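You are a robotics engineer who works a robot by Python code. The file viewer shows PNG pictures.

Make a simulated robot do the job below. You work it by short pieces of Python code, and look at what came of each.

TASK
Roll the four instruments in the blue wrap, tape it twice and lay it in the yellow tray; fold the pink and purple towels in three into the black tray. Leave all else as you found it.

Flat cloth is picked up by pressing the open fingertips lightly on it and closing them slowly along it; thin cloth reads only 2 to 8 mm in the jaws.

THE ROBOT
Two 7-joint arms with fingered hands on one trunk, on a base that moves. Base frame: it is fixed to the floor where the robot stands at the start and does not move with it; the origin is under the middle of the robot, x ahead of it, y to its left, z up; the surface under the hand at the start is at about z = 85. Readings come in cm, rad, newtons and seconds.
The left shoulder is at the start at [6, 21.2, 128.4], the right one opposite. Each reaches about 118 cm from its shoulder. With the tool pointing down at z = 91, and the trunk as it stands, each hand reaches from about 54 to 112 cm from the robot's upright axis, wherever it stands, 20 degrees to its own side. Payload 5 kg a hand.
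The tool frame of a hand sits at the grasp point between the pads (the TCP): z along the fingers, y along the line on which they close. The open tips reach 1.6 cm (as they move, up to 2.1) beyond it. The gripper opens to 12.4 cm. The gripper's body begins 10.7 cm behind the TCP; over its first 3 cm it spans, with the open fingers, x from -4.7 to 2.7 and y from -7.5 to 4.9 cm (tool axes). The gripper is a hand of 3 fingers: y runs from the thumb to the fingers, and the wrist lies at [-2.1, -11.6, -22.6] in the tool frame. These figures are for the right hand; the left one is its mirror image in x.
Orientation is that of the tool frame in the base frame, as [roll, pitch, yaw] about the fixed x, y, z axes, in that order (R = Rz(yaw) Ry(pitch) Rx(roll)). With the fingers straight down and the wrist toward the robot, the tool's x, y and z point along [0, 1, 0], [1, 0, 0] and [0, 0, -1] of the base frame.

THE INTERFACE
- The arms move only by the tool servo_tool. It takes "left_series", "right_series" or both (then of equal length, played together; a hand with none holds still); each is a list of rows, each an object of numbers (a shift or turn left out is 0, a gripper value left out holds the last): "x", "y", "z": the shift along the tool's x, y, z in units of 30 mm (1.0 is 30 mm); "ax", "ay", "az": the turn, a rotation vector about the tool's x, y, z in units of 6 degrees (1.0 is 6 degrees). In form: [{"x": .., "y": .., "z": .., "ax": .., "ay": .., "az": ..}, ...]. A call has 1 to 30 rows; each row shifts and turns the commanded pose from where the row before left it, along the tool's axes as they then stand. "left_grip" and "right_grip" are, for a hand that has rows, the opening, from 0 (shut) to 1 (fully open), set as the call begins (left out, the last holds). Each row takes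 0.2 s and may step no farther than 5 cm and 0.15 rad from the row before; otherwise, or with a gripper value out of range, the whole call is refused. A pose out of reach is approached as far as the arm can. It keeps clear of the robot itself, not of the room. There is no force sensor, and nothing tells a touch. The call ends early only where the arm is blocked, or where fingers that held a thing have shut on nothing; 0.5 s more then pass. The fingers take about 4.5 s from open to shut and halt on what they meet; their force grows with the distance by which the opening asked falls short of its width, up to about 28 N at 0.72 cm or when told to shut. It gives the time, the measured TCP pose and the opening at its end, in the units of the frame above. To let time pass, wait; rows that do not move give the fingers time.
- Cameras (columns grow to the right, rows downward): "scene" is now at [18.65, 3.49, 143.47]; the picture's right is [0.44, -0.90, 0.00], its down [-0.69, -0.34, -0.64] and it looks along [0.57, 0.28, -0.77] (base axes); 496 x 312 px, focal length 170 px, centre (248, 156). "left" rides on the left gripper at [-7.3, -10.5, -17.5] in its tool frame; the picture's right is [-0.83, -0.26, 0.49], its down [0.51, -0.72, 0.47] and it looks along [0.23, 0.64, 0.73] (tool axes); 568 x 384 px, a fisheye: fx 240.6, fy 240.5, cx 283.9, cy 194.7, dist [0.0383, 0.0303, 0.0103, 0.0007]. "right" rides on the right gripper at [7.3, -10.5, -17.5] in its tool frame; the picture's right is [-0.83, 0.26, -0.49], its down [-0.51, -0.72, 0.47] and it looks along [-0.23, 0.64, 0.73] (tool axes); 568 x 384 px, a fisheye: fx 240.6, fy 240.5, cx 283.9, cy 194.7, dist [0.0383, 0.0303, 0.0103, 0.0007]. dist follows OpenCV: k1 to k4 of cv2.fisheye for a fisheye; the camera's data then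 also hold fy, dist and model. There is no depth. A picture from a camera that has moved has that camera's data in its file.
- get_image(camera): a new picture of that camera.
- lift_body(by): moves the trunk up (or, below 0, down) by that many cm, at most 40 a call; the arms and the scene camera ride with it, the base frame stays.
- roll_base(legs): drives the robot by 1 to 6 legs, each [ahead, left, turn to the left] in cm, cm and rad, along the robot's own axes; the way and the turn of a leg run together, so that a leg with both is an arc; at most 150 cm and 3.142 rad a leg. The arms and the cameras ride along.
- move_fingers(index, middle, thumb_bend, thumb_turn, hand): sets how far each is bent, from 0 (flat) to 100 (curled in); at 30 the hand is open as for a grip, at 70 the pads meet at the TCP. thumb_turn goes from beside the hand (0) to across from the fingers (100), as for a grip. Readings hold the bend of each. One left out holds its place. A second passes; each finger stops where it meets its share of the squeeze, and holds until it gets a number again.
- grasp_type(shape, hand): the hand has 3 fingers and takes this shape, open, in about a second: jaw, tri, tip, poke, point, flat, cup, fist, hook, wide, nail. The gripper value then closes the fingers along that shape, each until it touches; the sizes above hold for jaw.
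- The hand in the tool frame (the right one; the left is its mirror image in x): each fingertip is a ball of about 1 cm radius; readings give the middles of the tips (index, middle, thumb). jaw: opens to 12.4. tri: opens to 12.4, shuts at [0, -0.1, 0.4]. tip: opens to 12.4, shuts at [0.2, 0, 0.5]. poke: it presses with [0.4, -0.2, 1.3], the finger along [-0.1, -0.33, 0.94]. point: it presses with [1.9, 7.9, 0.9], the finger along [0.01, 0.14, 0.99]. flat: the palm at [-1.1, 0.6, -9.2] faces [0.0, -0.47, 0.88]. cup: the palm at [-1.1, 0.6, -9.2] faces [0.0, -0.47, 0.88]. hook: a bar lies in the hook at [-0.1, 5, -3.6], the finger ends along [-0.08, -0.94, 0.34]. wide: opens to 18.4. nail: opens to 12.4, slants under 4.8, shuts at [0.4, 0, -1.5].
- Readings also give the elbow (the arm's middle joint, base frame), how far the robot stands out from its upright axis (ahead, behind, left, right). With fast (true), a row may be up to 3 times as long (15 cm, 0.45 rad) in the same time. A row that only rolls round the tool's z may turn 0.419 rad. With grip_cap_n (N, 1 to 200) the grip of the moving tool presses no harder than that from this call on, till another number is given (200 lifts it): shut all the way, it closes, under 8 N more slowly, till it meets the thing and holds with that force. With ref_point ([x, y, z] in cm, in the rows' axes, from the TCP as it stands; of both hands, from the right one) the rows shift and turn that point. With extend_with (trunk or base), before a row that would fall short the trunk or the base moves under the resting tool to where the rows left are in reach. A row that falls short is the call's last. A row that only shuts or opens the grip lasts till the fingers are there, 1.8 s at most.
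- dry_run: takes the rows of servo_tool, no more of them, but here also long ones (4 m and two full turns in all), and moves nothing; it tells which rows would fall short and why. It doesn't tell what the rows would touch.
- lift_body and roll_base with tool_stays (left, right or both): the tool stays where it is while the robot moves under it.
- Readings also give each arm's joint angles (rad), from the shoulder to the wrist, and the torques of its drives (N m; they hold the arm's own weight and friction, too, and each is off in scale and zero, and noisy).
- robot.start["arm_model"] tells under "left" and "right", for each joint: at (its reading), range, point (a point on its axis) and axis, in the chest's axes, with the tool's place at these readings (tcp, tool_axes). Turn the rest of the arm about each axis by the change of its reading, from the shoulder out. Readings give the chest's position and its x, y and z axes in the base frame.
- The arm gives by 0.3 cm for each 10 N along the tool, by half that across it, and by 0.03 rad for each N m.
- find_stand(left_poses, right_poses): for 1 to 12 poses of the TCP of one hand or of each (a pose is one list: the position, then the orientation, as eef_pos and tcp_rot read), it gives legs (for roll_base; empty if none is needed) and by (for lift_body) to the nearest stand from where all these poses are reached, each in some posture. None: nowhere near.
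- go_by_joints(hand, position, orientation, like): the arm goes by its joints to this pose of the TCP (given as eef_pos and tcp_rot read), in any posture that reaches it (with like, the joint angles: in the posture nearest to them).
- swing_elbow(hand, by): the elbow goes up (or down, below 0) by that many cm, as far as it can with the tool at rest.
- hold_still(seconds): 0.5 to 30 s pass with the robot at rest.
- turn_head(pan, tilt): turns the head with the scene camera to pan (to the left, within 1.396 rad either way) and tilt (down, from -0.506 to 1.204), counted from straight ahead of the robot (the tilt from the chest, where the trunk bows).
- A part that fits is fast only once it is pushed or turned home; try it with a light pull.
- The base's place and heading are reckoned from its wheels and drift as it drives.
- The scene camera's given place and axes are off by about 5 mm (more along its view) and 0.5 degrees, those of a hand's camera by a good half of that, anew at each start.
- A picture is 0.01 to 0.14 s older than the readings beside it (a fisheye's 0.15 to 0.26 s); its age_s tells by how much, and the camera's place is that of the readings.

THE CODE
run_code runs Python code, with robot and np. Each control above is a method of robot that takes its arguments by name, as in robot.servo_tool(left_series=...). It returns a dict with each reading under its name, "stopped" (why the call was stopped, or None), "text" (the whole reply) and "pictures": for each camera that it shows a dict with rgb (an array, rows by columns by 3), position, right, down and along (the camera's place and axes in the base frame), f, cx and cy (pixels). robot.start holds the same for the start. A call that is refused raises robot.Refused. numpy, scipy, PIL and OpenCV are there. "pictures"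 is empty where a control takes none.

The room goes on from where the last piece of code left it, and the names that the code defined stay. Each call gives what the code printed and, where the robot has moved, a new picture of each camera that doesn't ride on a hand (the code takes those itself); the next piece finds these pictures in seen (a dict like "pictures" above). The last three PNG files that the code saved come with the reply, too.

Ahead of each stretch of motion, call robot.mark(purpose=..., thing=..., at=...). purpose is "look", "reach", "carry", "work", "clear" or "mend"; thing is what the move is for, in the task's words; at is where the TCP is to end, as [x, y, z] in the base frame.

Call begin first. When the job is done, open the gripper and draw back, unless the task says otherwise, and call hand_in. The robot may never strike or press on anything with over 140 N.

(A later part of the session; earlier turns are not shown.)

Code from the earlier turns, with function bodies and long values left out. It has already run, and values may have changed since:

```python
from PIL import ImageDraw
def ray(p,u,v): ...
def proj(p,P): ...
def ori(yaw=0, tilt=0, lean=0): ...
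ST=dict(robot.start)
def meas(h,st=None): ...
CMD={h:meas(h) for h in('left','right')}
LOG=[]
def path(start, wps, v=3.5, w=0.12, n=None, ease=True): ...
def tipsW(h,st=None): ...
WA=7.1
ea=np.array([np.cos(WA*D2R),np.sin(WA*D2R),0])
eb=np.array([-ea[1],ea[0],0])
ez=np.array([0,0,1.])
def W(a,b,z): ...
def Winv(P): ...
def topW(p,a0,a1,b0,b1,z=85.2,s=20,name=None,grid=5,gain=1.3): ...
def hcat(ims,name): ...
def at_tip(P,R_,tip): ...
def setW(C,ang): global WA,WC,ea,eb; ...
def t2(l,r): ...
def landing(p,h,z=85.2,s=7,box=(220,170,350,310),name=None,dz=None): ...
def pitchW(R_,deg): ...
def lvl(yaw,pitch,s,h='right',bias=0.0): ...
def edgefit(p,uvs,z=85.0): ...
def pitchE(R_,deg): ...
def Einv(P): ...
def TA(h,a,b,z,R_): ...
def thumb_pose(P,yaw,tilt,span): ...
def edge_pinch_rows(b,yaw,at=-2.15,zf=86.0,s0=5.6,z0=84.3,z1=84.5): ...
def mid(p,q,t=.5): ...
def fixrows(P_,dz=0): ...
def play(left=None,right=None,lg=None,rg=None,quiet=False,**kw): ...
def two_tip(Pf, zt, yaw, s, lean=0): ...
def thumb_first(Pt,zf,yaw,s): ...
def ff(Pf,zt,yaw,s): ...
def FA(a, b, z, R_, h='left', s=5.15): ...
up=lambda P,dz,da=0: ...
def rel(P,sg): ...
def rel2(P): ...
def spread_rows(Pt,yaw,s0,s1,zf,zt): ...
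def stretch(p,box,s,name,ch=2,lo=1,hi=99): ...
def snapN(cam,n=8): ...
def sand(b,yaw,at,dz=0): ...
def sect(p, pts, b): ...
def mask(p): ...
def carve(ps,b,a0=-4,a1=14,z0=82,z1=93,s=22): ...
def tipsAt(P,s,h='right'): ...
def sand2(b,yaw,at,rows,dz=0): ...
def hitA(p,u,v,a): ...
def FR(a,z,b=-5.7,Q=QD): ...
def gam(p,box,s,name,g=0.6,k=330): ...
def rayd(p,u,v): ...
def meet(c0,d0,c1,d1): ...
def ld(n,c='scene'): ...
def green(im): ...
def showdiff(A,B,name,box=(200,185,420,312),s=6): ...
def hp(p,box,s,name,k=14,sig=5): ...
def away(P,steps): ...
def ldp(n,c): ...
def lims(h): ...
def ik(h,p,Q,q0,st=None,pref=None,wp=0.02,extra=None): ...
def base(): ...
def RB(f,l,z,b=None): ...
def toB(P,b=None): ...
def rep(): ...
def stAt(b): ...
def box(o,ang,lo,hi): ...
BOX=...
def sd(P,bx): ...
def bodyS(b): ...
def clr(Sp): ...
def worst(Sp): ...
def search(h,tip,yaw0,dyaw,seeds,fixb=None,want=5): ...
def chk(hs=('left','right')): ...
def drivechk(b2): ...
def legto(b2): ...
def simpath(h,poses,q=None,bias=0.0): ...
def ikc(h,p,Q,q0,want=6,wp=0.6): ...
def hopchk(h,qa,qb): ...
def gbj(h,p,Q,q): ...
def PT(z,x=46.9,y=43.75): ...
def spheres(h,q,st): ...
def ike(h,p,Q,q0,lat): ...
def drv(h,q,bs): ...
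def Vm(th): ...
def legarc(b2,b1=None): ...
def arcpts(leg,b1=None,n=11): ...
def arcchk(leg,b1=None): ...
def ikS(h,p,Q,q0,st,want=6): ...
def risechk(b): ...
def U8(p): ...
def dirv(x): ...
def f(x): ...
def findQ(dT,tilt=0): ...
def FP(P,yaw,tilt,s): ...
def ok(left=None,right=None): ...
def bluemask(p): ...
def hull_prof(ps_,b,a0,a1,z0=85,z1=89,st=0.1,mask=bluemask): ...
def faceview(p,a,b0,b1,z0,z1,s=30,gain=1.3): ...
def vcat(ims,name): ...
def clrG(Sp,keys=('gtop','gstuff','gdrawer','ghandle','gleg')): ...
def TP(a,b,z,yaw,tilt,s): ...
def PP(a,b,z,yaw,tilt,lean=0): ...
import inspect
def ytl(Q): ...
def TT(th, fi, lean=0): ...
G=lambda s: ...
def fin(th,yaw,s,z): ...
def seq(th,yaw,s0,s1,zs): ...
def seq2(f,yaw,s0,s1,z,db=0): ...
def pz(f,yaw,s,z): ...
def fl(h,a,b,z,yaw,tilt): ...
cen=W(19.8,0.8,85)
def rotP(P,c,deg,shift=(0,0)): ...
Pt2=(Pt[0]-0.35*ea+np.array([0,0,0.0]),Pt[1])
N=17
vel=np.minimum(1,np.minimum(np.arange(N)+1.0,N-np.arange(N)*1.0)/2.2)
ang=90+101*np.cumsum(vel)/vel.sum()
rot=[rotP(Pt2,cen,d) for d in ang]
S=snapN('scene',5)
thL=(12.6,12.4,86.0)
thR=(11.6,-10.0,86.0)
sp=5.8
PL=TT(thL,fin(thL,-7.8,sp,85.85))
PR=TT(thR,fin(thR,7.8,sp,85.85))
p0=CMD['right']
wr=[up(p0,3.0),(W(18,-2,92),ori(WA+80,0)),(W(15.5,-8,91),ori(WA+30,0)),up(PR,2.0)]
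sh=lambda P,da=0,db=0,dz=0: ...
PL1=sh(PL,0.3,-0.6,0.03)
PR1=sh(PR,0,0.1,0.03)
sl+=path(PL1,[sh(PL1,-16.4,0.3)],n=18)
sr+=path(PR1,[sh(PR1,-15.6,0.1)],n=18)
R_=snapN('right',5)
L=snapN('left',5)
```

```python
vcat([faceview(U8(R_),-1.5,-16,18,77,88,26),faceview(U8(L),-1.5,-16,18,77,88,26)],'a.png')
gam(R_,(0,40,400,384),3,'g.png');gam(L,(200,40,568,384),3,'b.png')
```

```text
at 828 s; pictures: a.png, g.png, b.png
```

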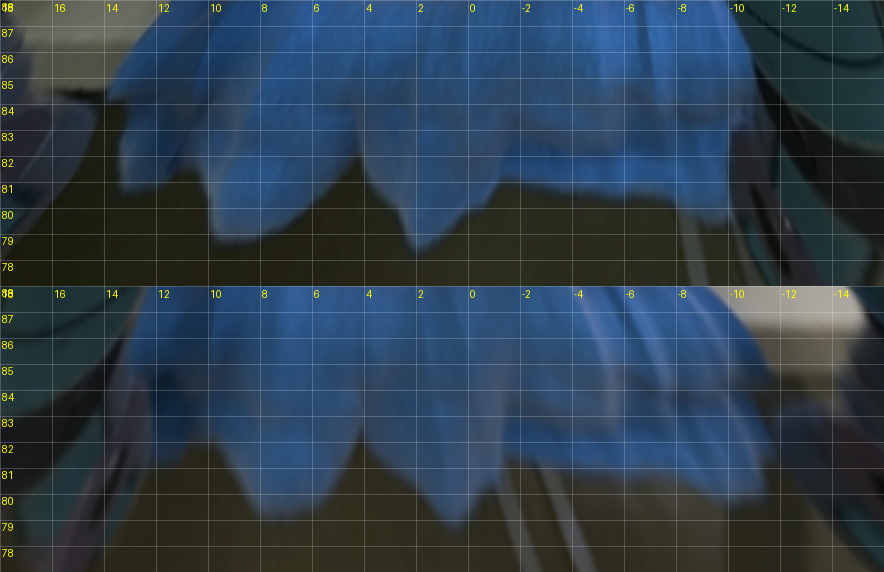

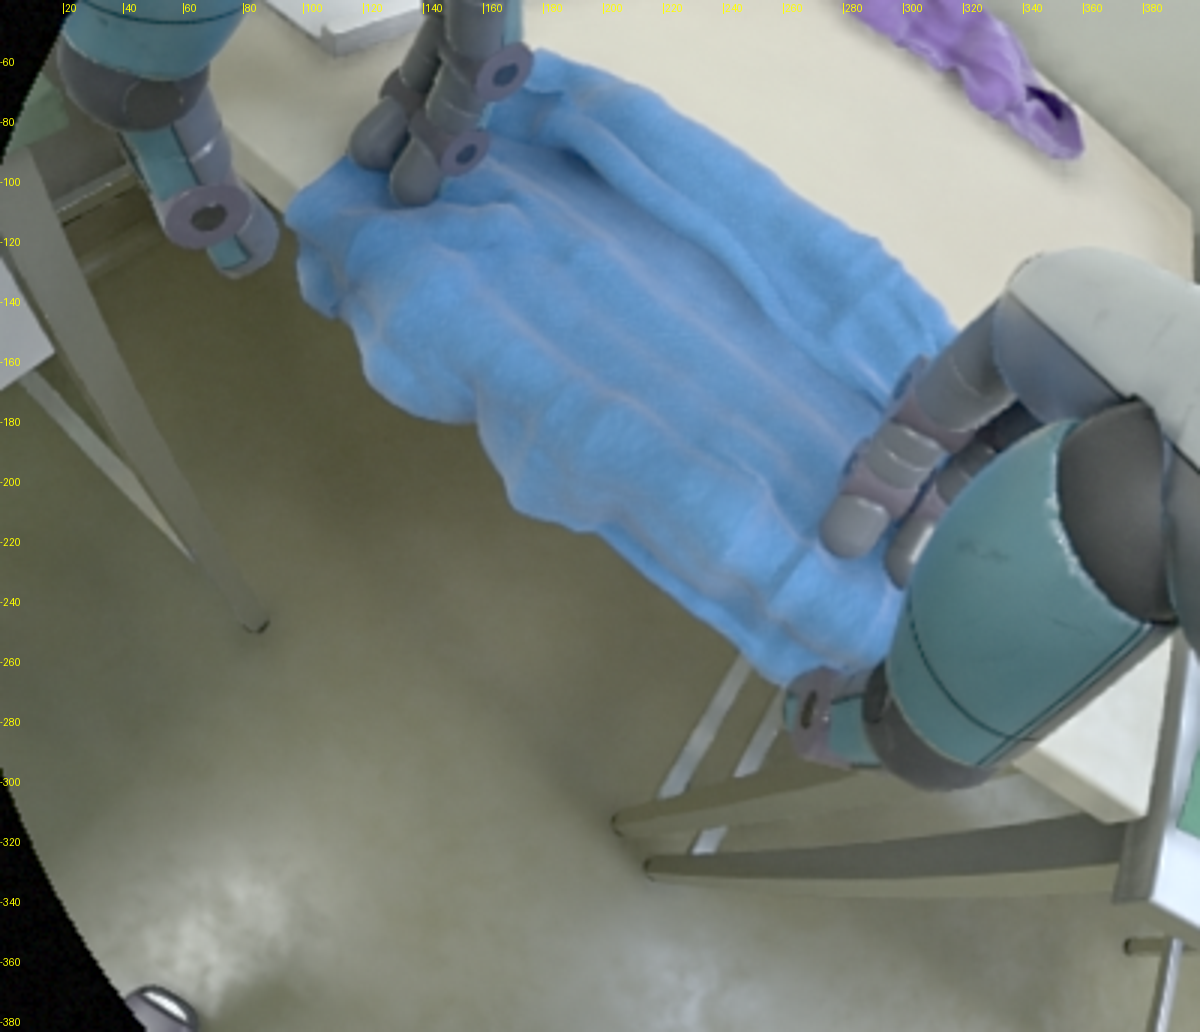

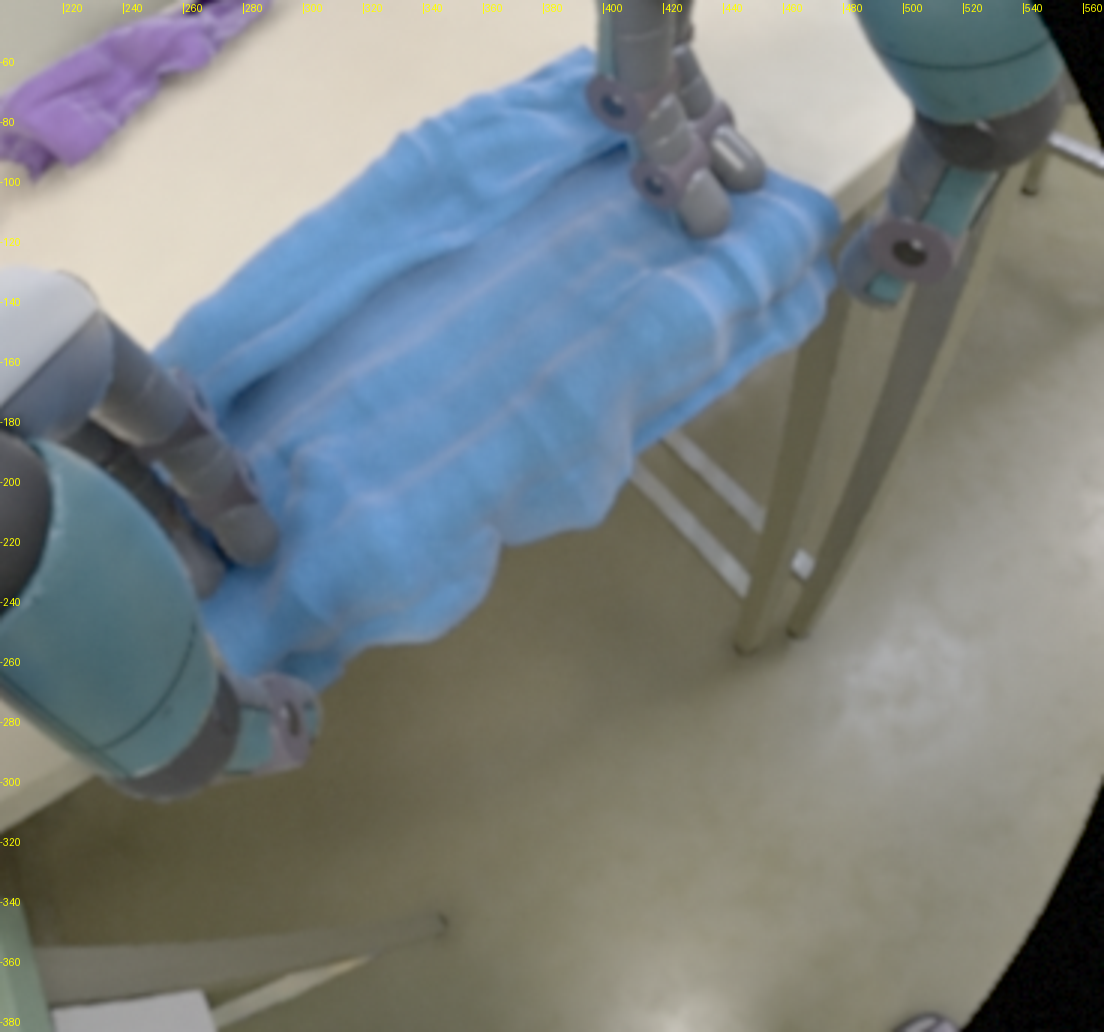

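```python
sp=9.2;bL,bR=11.2,-9.0
def hook1(b,yaw,P0):
    return [up(P0,1.2),TP(-5.3,b,84.0,yaw,26,7.6),TP(-5.0,b,79.6,yaw,55,sp),TP(-3.5,b,79.25,yaw,57,sp),TP(-0.3,b,79.3,yaw,57,sp)]
sl=path(CMD['left'],hook1(bL,-7.8,CMD['left']),n=19);sr=path(CMD['right'],hook1(bR,7.8,CMD['right']),n=19)
print(ok(sl,sr))
for h,s in(('left',sl),('right',sr)):
    q=np.array(ST[h+'_joint angles'])
    for i,P in enumerate(s):
        q,e,a,pts=ik(h,P[0],P[1],q);span=min(sp,5.8+0.55*i)
        if i%2==0:print(h,i,np.round(q,2),clrG(spheres(h,q,ST)[0]),np.round(pts[3]),np.round(tipsAt(P,span,h),1).tolist() if h=='left' else '')
for l in LOG:
    if 765<l['time']<778:print(l['time'],l['left_elbow'],l['left_joint angles'],np.round(Winv(l['left_eef_pos']),1))
```

```text
True
left 0 [ 1.02  0.81 -1.44  2.08  0.39 -1.23  1.25] (18.4, 'gstuff', 7) [ 16.  46. 116.] [[2.0, 10.5, 87.0], [2.5, 12.9, 86.9], [-3.6, 12.1, 87.1]]
left 2 [ 0.97  0.83 -1.45  2.12  0.22 -1.2   1.32] (17.2, 'gstuff', 7) [ 14.  46. 115.] [[2.4, 10.3, 87.3], [2.9, 12.7, 87.3], [-4.3, 12.0, 86.7]]
left 4 [ 0.9   0.84 -1.46  2.14 -0.   -1.19  1.4 ] (15.1, 'gstuff', 7) [ 13.  46. 114.] [[2.4, 9.8, 87.4], [2.9, 12.2, 87.4], [-5.2, 11.7, 85.6]]
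left 6 [ 0.83  0.84 -1.47  2.15 -0.23 -1.17  1.49] (12.7, 'gstuff', 7) [ 11.  46. 112.] [[2.4, 9.4, 87.5], [2.8, 11.8, 87.5], [-6.0, 11.4, 84.4]]
left 8 [ 0.76  0.84 -1.49  2.13 -0.46 -1.15  1.59] (10.3, 'gstuff', 7) [  9.  46. 111.] [[1.9, 9.4, 87.5], [2.4, 11.8, 87.6], [-6.0, 11.3, 83.2]]
left 10 [ 0.7   0.84 -1.5   2.09 -0.69 -1.15  1.69] (7.7, 'gstuff', 7) [  7.  45. 109.] [[1.4, 9.5, 87.5], [1.9, 11.8, 87.6], [-5.9, 11.3, 82.2]]
left 12 [ 0.66  0.82 -1.52  2.03 -0.91 -1.16  1.81] (5.1, 'gstuff', 7) [  6.  45. 108.] [[0.9, 9.6, 87.4], [1.3, 11.9, 87.4], [-5.6, 11.2, 81.1]]
left 14 [ 0.62  0.8  -1.54  1.96 -1.11 -1.2   1.92] (2.4, 'gstuff', 7) [  6.  44. 107.] [[0.4, 9.6, 87.1], [0.8, 12.0, 87.2], [-5.2, 11.2, 80.0]]
left 16 [ 0.62  0.76 -1.54  1.86 -1.23 -1.22  2.02] (0.4, 'gstuff', 7) [  6.  43. 106.] [[2.0, 9.7, 86.8], [2.4, 12.1, 86.9], [-2.9, 11.2, 79.2]]
left 18 [ 0.65  0.75 -1.53  1.83 -1.21 -1.19  2.03] (0.5, 'gstuff', 7) [  8.  42. 106.] [[4.6, 9.7, 86.9], [5.0, 12.1, 87.0], [-0.3, 11.2, 79.2]]
right 0 [ 0.51  0.71 -0.82  2.11  0.31 -1.34  0.86] (38.3, 'gtop', 13) [ 20. -59. 104.] 
right 2 [ 0.45  0.73 -0.82  2.14  0.17 -1.26  0.9 ] (37.8, 'gtop', 18) [ 18. -60. 103.] 
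right 4 [ 0.37  0.74 -0.82  2.16 -0.01 -1.15  0.97] (36.5, 'gtop', 18) [ 15. -60. 103.] 
right 6 [ 0.28  0.74 -0.82  2.16 -0.22 -1.04  1.05] (35.1, 'gtop', 18) [ 12. -61. 102.] 
right 8 [ 0.19  0.72 -0.8   2.14 -0.44 -0.93  1.15] (34.0, 'gtop', 18) [  9. -61. 101.] 
right 10 [ 0.1   0.69 -0.76  2.11 -0.69 -0.82  1.28] (32.5, 'ghandle', 18) [  5. -60. 100.] 
right 12 [ 0.03  0.65 -0.72  2.05 -0.98 -0.72  1.46] (31.1, 'ghandle', 18) [  2. -59.  98.] 
right 14 [-0.01  0.62 -0.71  1.97 -1.31 -0.69  1.73] (29.8, 'ghandle', 18) [  0. -58.  98.] 
right 16 [ 0.03  0.61 -0.75  1.88 -1.52 -0.71  1.94] (28.9, 'ghandle', 18) [  2. -57.  97.] 
right 18 [ 0.07  0.59 -0.74  1.84 -1.5  -0.69  1.93] (29.0, 'ghandle', 18) [  3. -56.  97.] 
769.5 [6.19, 44.69, 107.9] [0.654, 0.824, -1.511, 2.039, -0.977, -1.213, 1.831] [-1.7 11.7 86.6]
771.2 [7.8, 47.4, 112.11] [0.773, 0.895, -1.491, 2.164, -0.565, -1.131, 1.635] [-1.4 12.3 88.8]
774.5 [19.9, 45.82, 121.2] [1.194, 0.798, -1.447, 1.939, 0.641, -1.159, 1.094] [ 7.5 13.4 92.5]
776.6 [27.09, 39.31, 121.72] [1.276, 0.604, -1.459, 1.508, 1.105, -1.281, 0.757] [12.1 13.9 88.9]
777.8 [28.11, 37.61, 120.9] [1.267, 0.56, -1.463, 1.417, 1.148, -1.306, 0.703] [12.4 14.  87. ]
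at 828 s; pictures: scene
```

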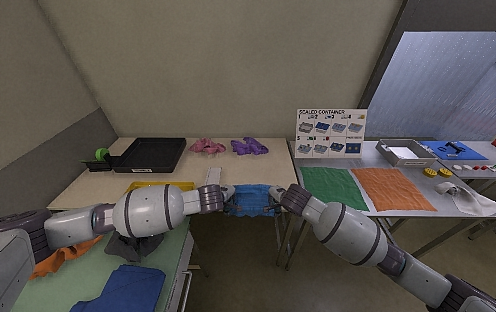

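```python
for l in LOG:
    if 745<l['time']<772:
        st={**ST,**l};print(l['time'],clrG(spheres('left',np.array(l['left_joint angles']),st)[0]),clrG(spheres('left',np.array(l['left_joint angles']),st)[0],('gtop',)),l['left_elbow'],np.round(Winv(l['left_eef_pos']),1),ytl(meas('left',st)[1]))
print(BOX['gstuff'],BOX['gtop'])
q=np.array(ST['left_joint angles'])
for P in sl:q,e,a,pts=ik('left',P[0],P[1],q)
Sp=spheres('left',q,ST)[0];print(np.round(np.c_[Winv(Sp[:,:3]),Sp[:,3]],1)[:12])
```

```text
747.2 (6.6, 'gstuff', 7) (11.2, 'gtop', 8) [7.09, 44.89, 108.4] [ 0.  11.5 88.7] (np.float64(-5.9), np.float64(48.3), np.float64(0.1))
753.3 (5.1, 'gstuff', 7) (9.5, 'gtop', 8) [6.19, 44.71, 107.81] [-1.6 11.7 86.7] (np.float64(-5.8), np.float64(48.4), np.float64(0.1))
756.2 (5.2, 'gstuff', 7) (9.5, 'gtop', 8) [6.2, 44.7, 107.9] [-1.7 11.7 86.6] (np.float64(-5.8), np.float64(48.4), np.float64(0.1))
757.7 (5.1, 'gstuff', 7) (9.5, 'gtop', 8) [6.21, 44.69, 107.79] [-1.7 11.7 86.6] (np.float64(-5.8), np.float64(48.4), np.float64(0.1))
763.1 (5.2, 'gstuff', 7) (9.6, 'gtop', 8) [6.19, 44.69, 107.9] [-1.7 11.7 86.6] (np.float64(-5.8), np.float64(48.3), np.float64(0.2))
769.5 (5.2, 'gstuff', 7) (9.6, 'gtop', 8) [6.19, 44.69, 107.9] [-1.7 11.7 86.6] (np.float64(-5.9), np.float64(48.3), np.float64(0.1))
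771.2 (10.9, 'gstuff', 8) (16.2, 'gtop', 8) [7.8, 47.4, 112.11] [-1.4 12.3 88.8] (np.float64(-8.7), np.float64(34.3), np.float64(0.1))
(array([42. , 28.2,  0. ]), array([[ 0.98927233, -0.14608303,  0.        ],
       [ 0.14608303,  0.98927233,  0.        ],
       [ 0.        ,  0.        ,  1.        ]]), array([-100.,    0.,   80.]), array([ 0., 60., 87.])) (array([42. , 28.2,  0. ]), array([[ 0.98927233, -0.14608303,  0.        ],
       [ 0.14608303,  0.98927233,  0.        ],
       [ 0.        ,  0.        ,  1.        ]]), array([-128. ,   -4.5,   77. ]), array([ 4., 62., 81.]))
[[-55.9  23.4 137.9  10. ]
 [-51.2  30.9 129.9   8. ]
 [-46.5  38.4 121.8   7. ]
 [-41.7  45.9 113.7   6.5]
 [-37.   53.5 105.7   6.5]
 [-34.2  46.1 101.7   6. ]
 [-31.3  38.6  97.8   7. ]
 [-29.2  33.1  94.8   7.5]
 [-27.1  27.5  91.9   7. ]
 [-24.9  22.   88.9   5. ]
 [-22.8  16.4  86.    5.8]
 [-17.3  15.7  86.3   5.5]]
at 828 s; pictures: none, as the robot has not moved
```

```python
robot.mark(purpose='reach',thing='blue wrap',at=[float(x) for x in sr[-1][0]])
play(sl,sr,G(sp),G(sp),quiet=True)
for h in('left','right'):print(h,[np.round(Winv(t),2) for t in tipsW(h)],ST[h+'_bend'],ST[h+'_gripper_width'])
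chk()
R_=snapN('right',5);L=snapN('left',5)
gam(R_,(0,40,400,384),3,'g.png');gam(L,(168,40,568,384),3,'b.png')
```

```text
left [array([ 4.59,  9.47, 86.67]), array([ 4.96, 11.89, 86.67]), array([-0.17, 11.05, 79.04])] [47.0, 47.0, 49.0, 100.0] 6.8
right [array([ 4.63, -7.41, 86.79]), array([ 4.95, -9.84, 86.74]), array([-0.41, -8.93, 79.1 ])] [47.0, 47.0, 48.0, 100.0] 6.94
left clear (-4.4, 'top', 12) elbow [  7.  42. 105.] q [0.641, 0.744, -1.518, 1.819, -1.222, -1.182, 2.04]
right clear (-4.2, 'top', 12) elbow [  2. -55.  96.] q [0.04, 0.555, -0.684, 1.84, -1.529, -0.646, 1.93]
at 832 s; pictures: scene, g.png, b.png
```

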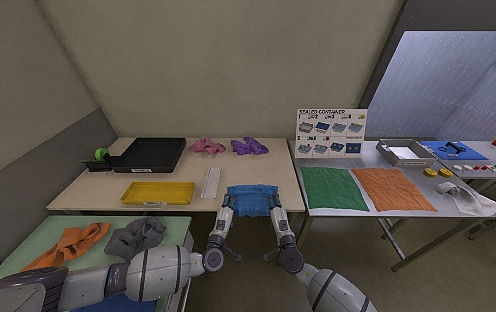

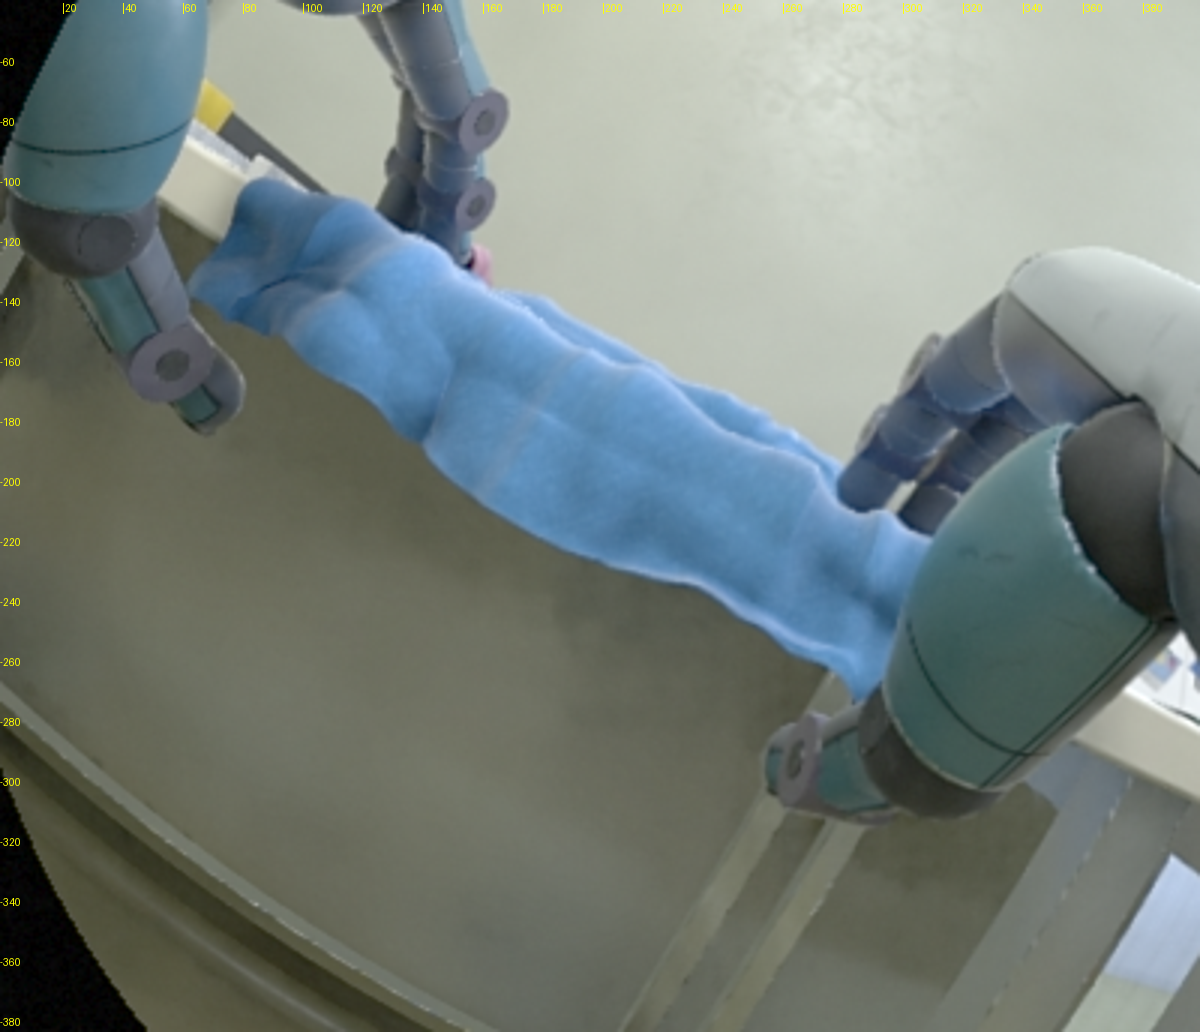

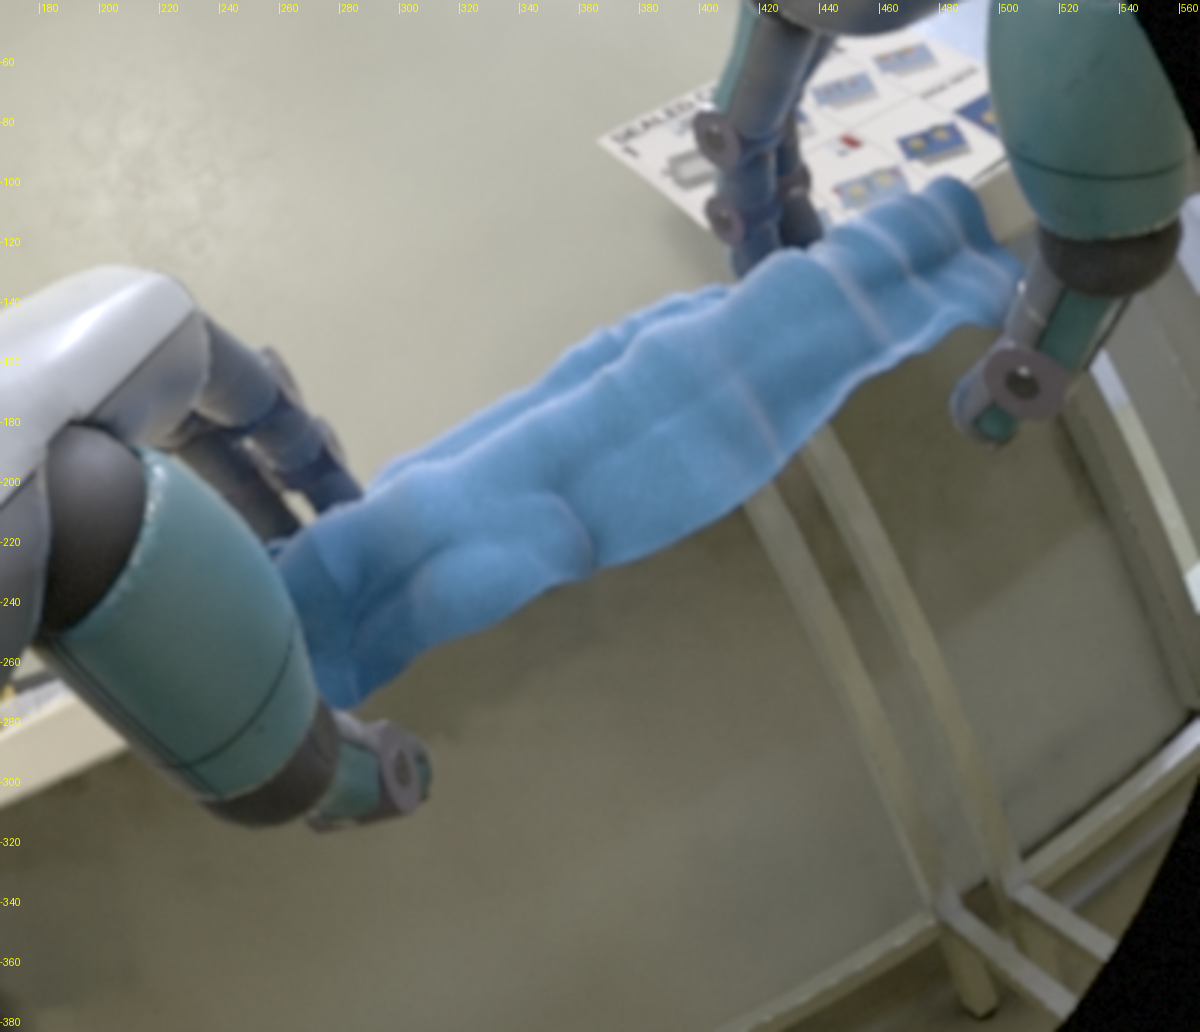

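```python
vcat([faceview(U8(R_),-1.8,-16,18,77,88,26),faceview(U8(L),-1.8,-16,18,77,88,26)],'a.png')
print(np.round(Winv(np.array(R_['position'])),1),np.round(Winv(np.array(L['position'])),1))
```

```text
[-19.5  -4.1  84. ] [-19.3   6.3  83.7]
at 832 s; pictures: a.png
```

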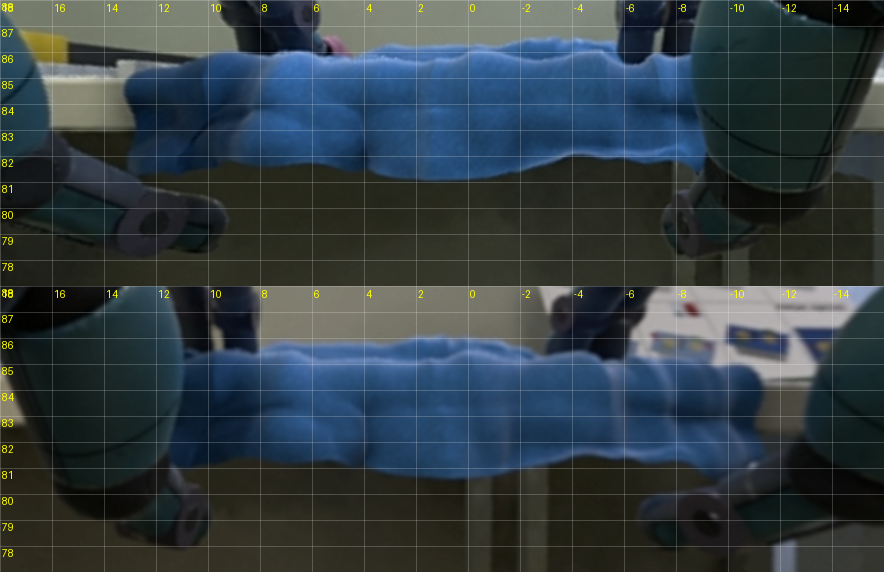

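```python
def hook2(b,yaw,sp=9.0):
    return [TP(-0.3,b,81.05,yaw,57,sp),TP(-1.5,b,81.3,yaw,57,sp),TP(-2.25,b,82.4,yaw,56,sp),TP(-2.5,b,84,yaw,52,sp),TP(-2.7,b,85.2,yaw,48,sp)]
sl=path(CMD['left'],hook2(bL,-7.8),n=13);sr=path(CMD['right'],hook2(bR,7.8),n=13)
if ok(sl,sr): play(sl,sr,quiet=True)
for h in('left','right'):print(h,[np.round(Winv(t),2) for t in tipsW(h)],ST[h+'_bend'],ST[h+'_gripper_width'])
R_=snapN('right',5);L=snapN('left',5)
gam(R_,(0,40,400,384),3,'g.png');gam(L,(168,40,568,384),3,'b.png')
```

```text
left [array([ 3.21,  9.38, 91.58]), array([ 3.57, 11.79, 91.57]), array([-2.69, 11.08, 84.84])] [47.0, 47.0, 49.0, 100.0] 6.8
right [array([ 3.26, -7.31, 91.65]), array([ 3.57, -9.74, 91.6 ]), array([-2.88, -8.97, 84.84])] [47.0, 47.0, 48.0, 100.0] 6.94
at 835 s; pictures: scene, g.png, b.png
```

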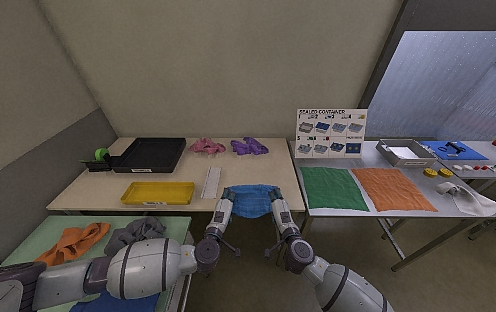

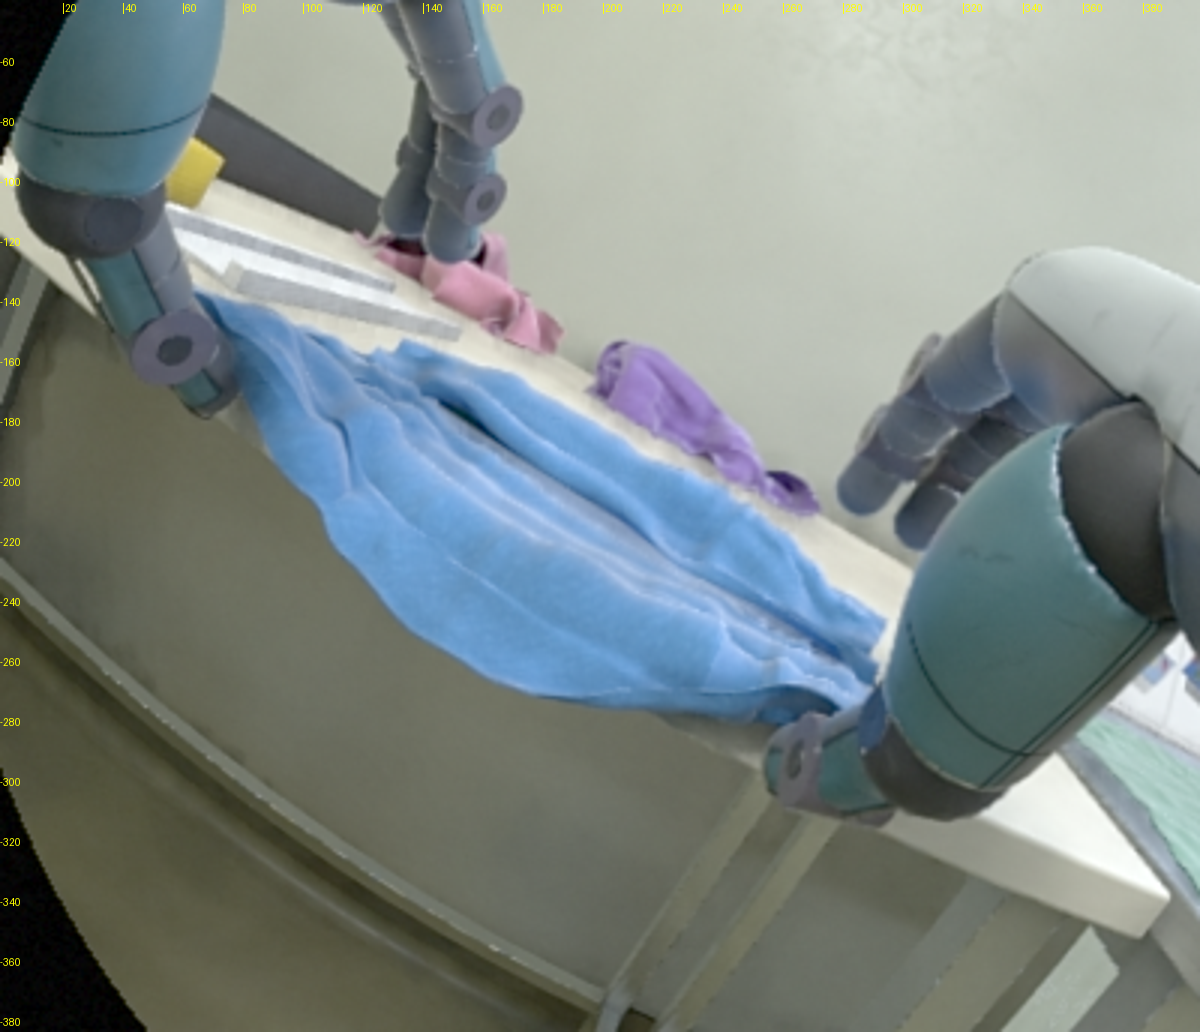

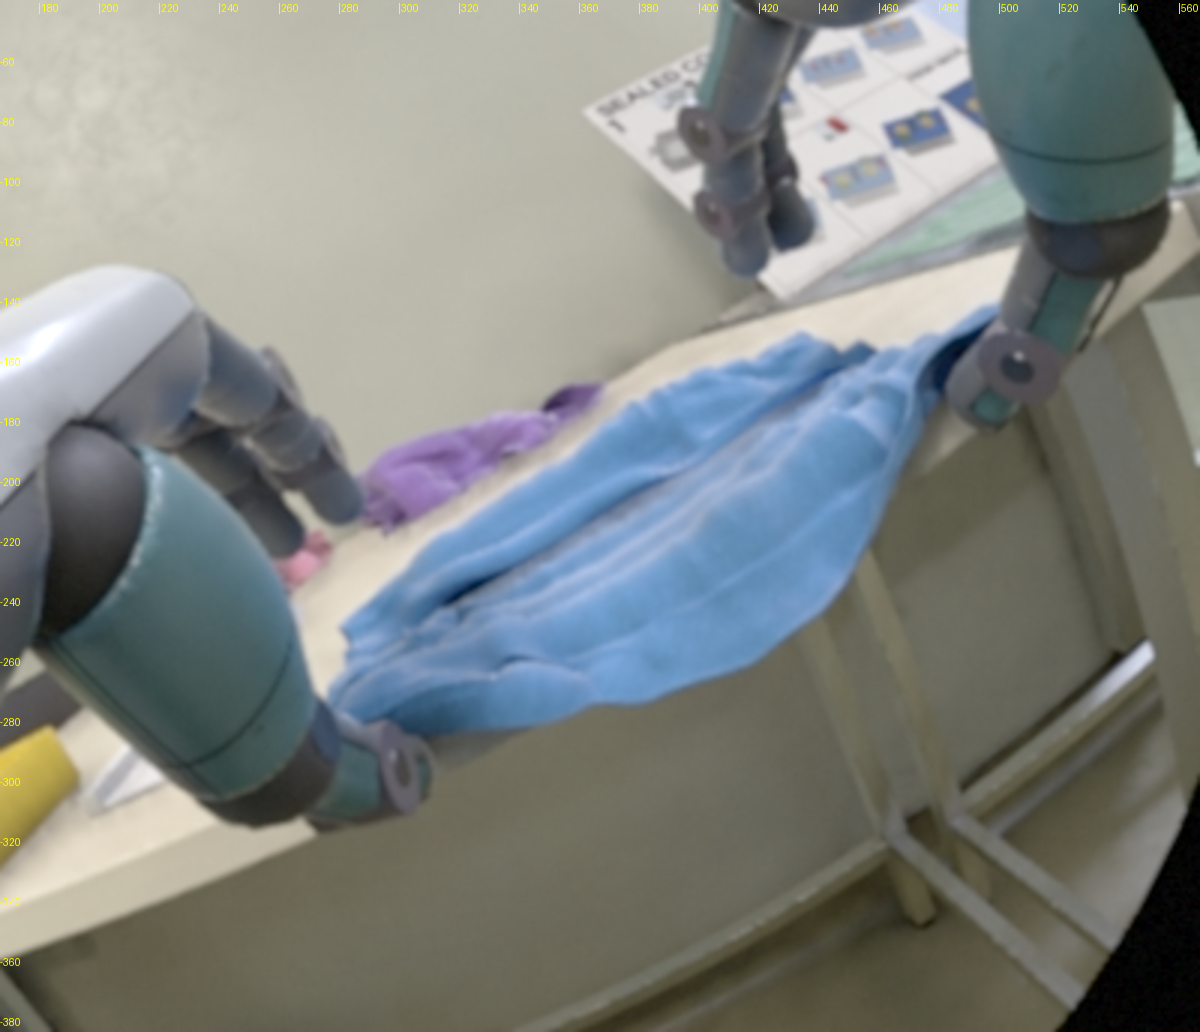

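```python
R_=snapN('right',12);L=snapN('left',12);S=snapN('scene',12)
def mk(p,box,s,pts):
    I=gam(p,box,s,'tmp.png',0.75,340);D=ImageDraw.Draw(I)
    for q,c in pts:
        u,v=proj(p,q);x,y=(u-box[0]+.5)*s,(v-box[1]+.5)*s;D.ellipse([x-4,y-4,x+4,y+4],outline=c,width=2)
    return I
def pp(h):
    t=tipsW(h)[2];Q=meas(h)[1];return [(t,(0,255,0)),(t+Q[:,1]*1.0,(255,0,0)),(t+ez,(255,255,0))]
hcat([mk(R_,(35,115,125,200),7,pp('left')),mk(L,(450,115,540,200),7,pp('right'))],'a.png')
hcat([mk(L,(250,235,340,320),7,pp('left')),mk(R_,(225,235,315,320),7,pp('right'))],'b.png')
gam(S,(205,175,295,230),12,'g.png')
```

```text
at 835 s; pictures: tmp.png, b.png, g.png
```

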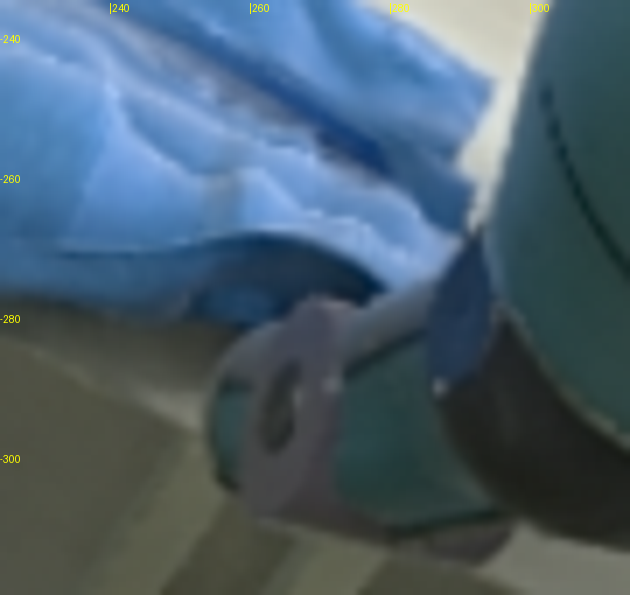

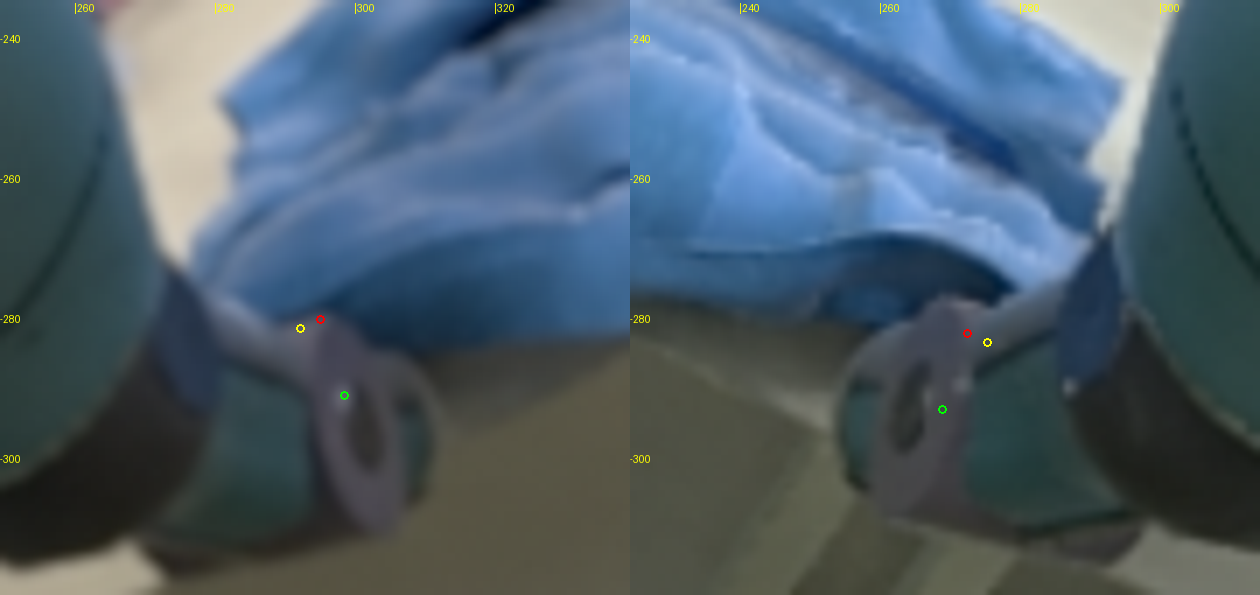

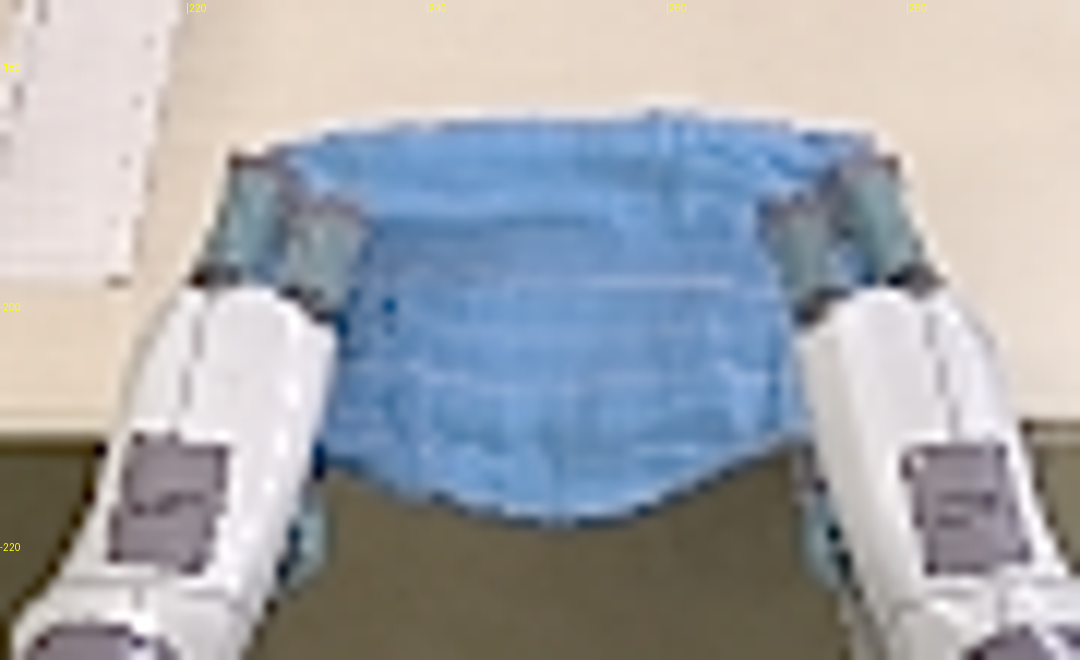

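```python
hcat([mk(R_,(35,115,125,200),7,pp('left')),mk(L,(450,115,540,200),7,pp('right'))],'a.png')
print(np.round(Winv(np.array(R_['position'])),1),np.round(Winv(np.array(L['position'])),1))
```

```text
[-21.   -4.   92.5] [-20.8   6.2  92.4]
at 835 s; pictures: tmp.png, a.png
```

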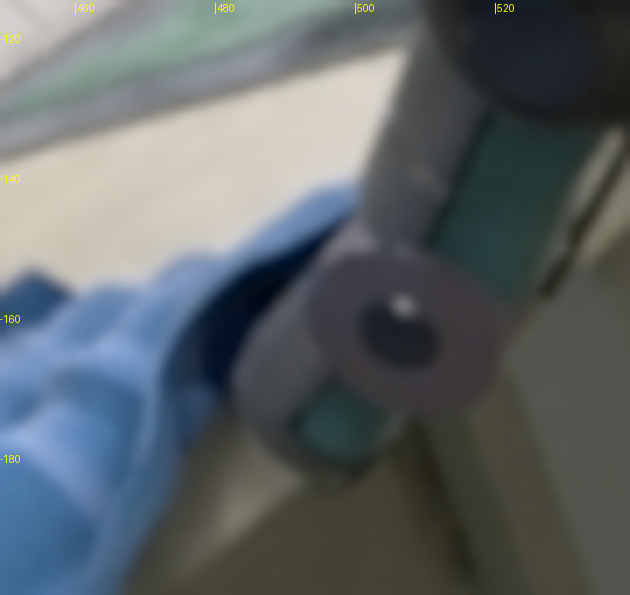

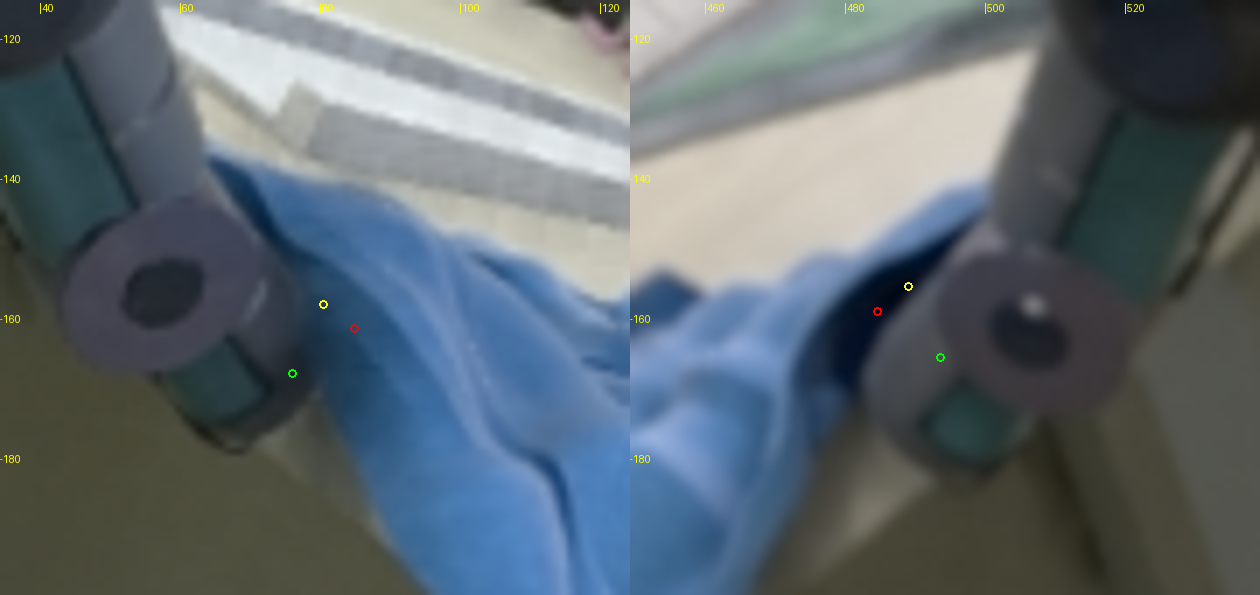

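```python
def ata(p,u,v,As=(-0.5,-1.5,-2.5)):
    o=Winv(np.array(p['position']));d=Winv(np.array(p['position'])+ray(p,u,v))-o
    return [np.round(o+d*(a-o[0])/d[0],2).tolist() for a in As]
print('right edge, R cam');
for uv in[(235,270),(250,269.5),(262,268),(272,271),(279,277)]:print(uv,ata(R_,*uv))
print('right edge, L cam')
for uv in[(470,185),(472,168),(479,157),(488,151),(499,143)]:print(uv,ata(L,*uv))
print('left edge, R cam')
for uv in[(113,185),(105,176),(97,162),(86,153),(74,149),(64,136)]:print(uv,ata(R_,*uv))
print('left edge, L cam')
for uv in[(335,265),(320,265.5),(308,268),(298,274),(291,279)]:print(uv,ata(L,*uv))
print('scene')
for uv in[(231,212.4),(236,214.3),(250,217.6),(265,213.6),(271,210.8),(210,210.3),(290,209.6)]:print(uv,ata(S,*uv))
```

```text
right edge, R cam
(235, 270) [[-0.5, -5.83, 84.24], [-1.5, -5.74, 84.65], [-2.5, -5.65, 85.05]]
(250, 269.5) [[-0.5, -6.95, 84.99], [-1.5, -6.81, 85.36], [-2.5, -6.67, 85.72]]
(262, 268) [[-0.5, -7.8, 85.67], [-1.5, -7.62, 86.0], [-2.5, -7.43, 86.33]]
(272, 271) [[-0.5, -8.72, 85.87], [-1.5, -8.49, 86.19], [-2.5, -8.26, 86.51]]
(279, 277) [[-0.5, -9.57, 85.68], [-1.5, -9.3, 86.01], [-2.5, -9.03, 86.34]]
right edge, L cam
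(470, 185) [[-0.5, -7.39, 83.74], [-1.5, -6.72, 84.17], [-2.5, -6.05, 84.59]]
(472, 168) [[-0.5, -8.42, 85.01], [-1.5, -7.7, 85.37], [-2.5, -6.98, 85.74]]
(479, 157) [[-0.5, -9.74, 85.49], [-1.5, -8.96, 85.82], [-2.5, -8.17, 86.16]]
(488, 151) [[-0.5, -11.08, 85.43], [-1.5, -10.23, 85.77], [-2.5, -9.38, 86.11]]
(499, 143) [[-0.5, -12.83, 85.4], [-1.5, -11.9, 85.74], [-2.5, -10.96, 86.08]]
left edge, R cam
(113, 185) [[-0.5, 8.1, 84.77], [-1.5, 7.51, 85.15], [-2.5, 6.92, 85.53]]
(105, 176) [[-0.5, 9.34, 85.03], [-1.5, 8.68, 85.4], [-2.5, 8.03, 85.76]]
(97, 162) [[-0.5, 10.87, 85.7], [-1.5, 10.14, 86.03], [-2.5, 9.41, 86.36]]
(86, 153) [[-0.5, 12.55, 85.77], [-1.5, 11.74, 86.1], [-2.5, 10.93, 86.43]]
(74, 149) [[-0.5, 14.16, 85.36], [-1.5, 13.27, 85.71], [-2.5, 12.39, 86.06]]
(64, 136) [[-0.5, 16.14, 85.82], [-1.5, 15.15, 86.14], [-2.5, 14.17, 86.47]]
left edge, L cam
(335, 265) [[-0.5, 7.61, 84.47], [-1.5, 7.55, 84.86], [-2.5, 7.48, 85.24]]
(320, 265.5) [[-0.5, 8.78, 85.13], [-1.5, 8.65, 85.48], [-2.5, 8.52, 85.84]]
(308, 268) [[-0.5, 9.81, 85.47], [-1.5, 9.63, 85.81], [-2.5, 9.45, 86.15]]
(298, 274) [[-0.5, 10.86, 85.42], [-1.5, 10.64, 85.76], [-2.5, 10.41, 86.11]]
(291, 279) [[-0.5, 11.66, 85.32], [-1.5, 11.39, 85.66], [-2.5, 11.12, 86.01]]
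scene
(231, 212.4) [[-0.5, 10.85, 83.88], [-1.5, 10.65, 85.51], [-2.5, 10.46, 87.15]]
(236, 214.3) [[-0.5, 8.57, 82.28], [-1.5, 8.43, 83.95], [-2.5, 8.29, 85.62]]
(250, 217.6) [[-0.5, 1.89, 79.47], [-1.5, 1.9, 81.2], [-2.5, 1.91, 82.94]]
(265, 213.6) [[-0.5, -5.15, 83.17], [-1.5, -4.98, 84.82], [-2.5, -4.81, 86.47]]
(271, 210.8) [[-0.5, -7.77, 85.59], [-1.5, -7.54, 87.18], [-2.5, -7.31, 88.78]]
(210, 210.3) [[-0.5, 20.5, 85.46], [-1.5, 20.09, 87.05], [-2.5, 19.67, 88.65]]
(290, 209.6) [[-0.5, -16.34, 86.74], [-1.5, -15.92, 88.31], [-2.5, -15.49, 89.88]]
at 835 s; pictures: none, as the robot has not moved
```

```python
def closeseq(b,yaw,n=16):
    out=[]
    for i in range(1,n+1):
        s=max(2.1,9.0-0.55*max(0,i-0.5));f=(9.0-s)/6.9
        out.append(TP(-2.7+0.4*f,b,85.2+0.3*f,yaw,48-8*f,s))
    return out
sl=closeseq(bL,-7.8);sr=closeseq(bR,7.8)
if ok(sl,sr): play(sl,sr,0,0,quiet=True,grip_cap_n=14)
for h in('left','right'):print(h,[np.round(Winv(t),2) for t in tipsW(h)],ST[h+'_bend'],ST[h+'_gripper_width'])
R_=snapN('right',8);L=snapN('left',8)
hcat([gam(R_,(45,95,165,205),6,'tmp.png',0.75),gam(L,(420,95,540,205),6,'tmp.png',0.75)],'a.png')
hcat([gam(L,(240,205,360,315),6,'tmp.png',0.75),gam(R_,(205,205,325,315),6,'tmp.png',0.75)],'b.png')
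gam(R_,(0,40,400,384),3,'g.png')
```

```text
left [array([-0.94, 10.14, 86.01]), array([-1.09, 12.47, 85.91]), array([-2.15, 11.2 , 85.12])] [68.0, 72.0, 70.0, 100.0] 0.0
right [array([-1.28, -7.87, 86.16]), array([ -1.02, -10.29,  86.03]), array([-2.27, -9.01, 85.17])] [70.0, 71.0, 70.0, 100.0] 0.0
at 839 s; pictures: scene, tmp.png, b.png, g.png
```

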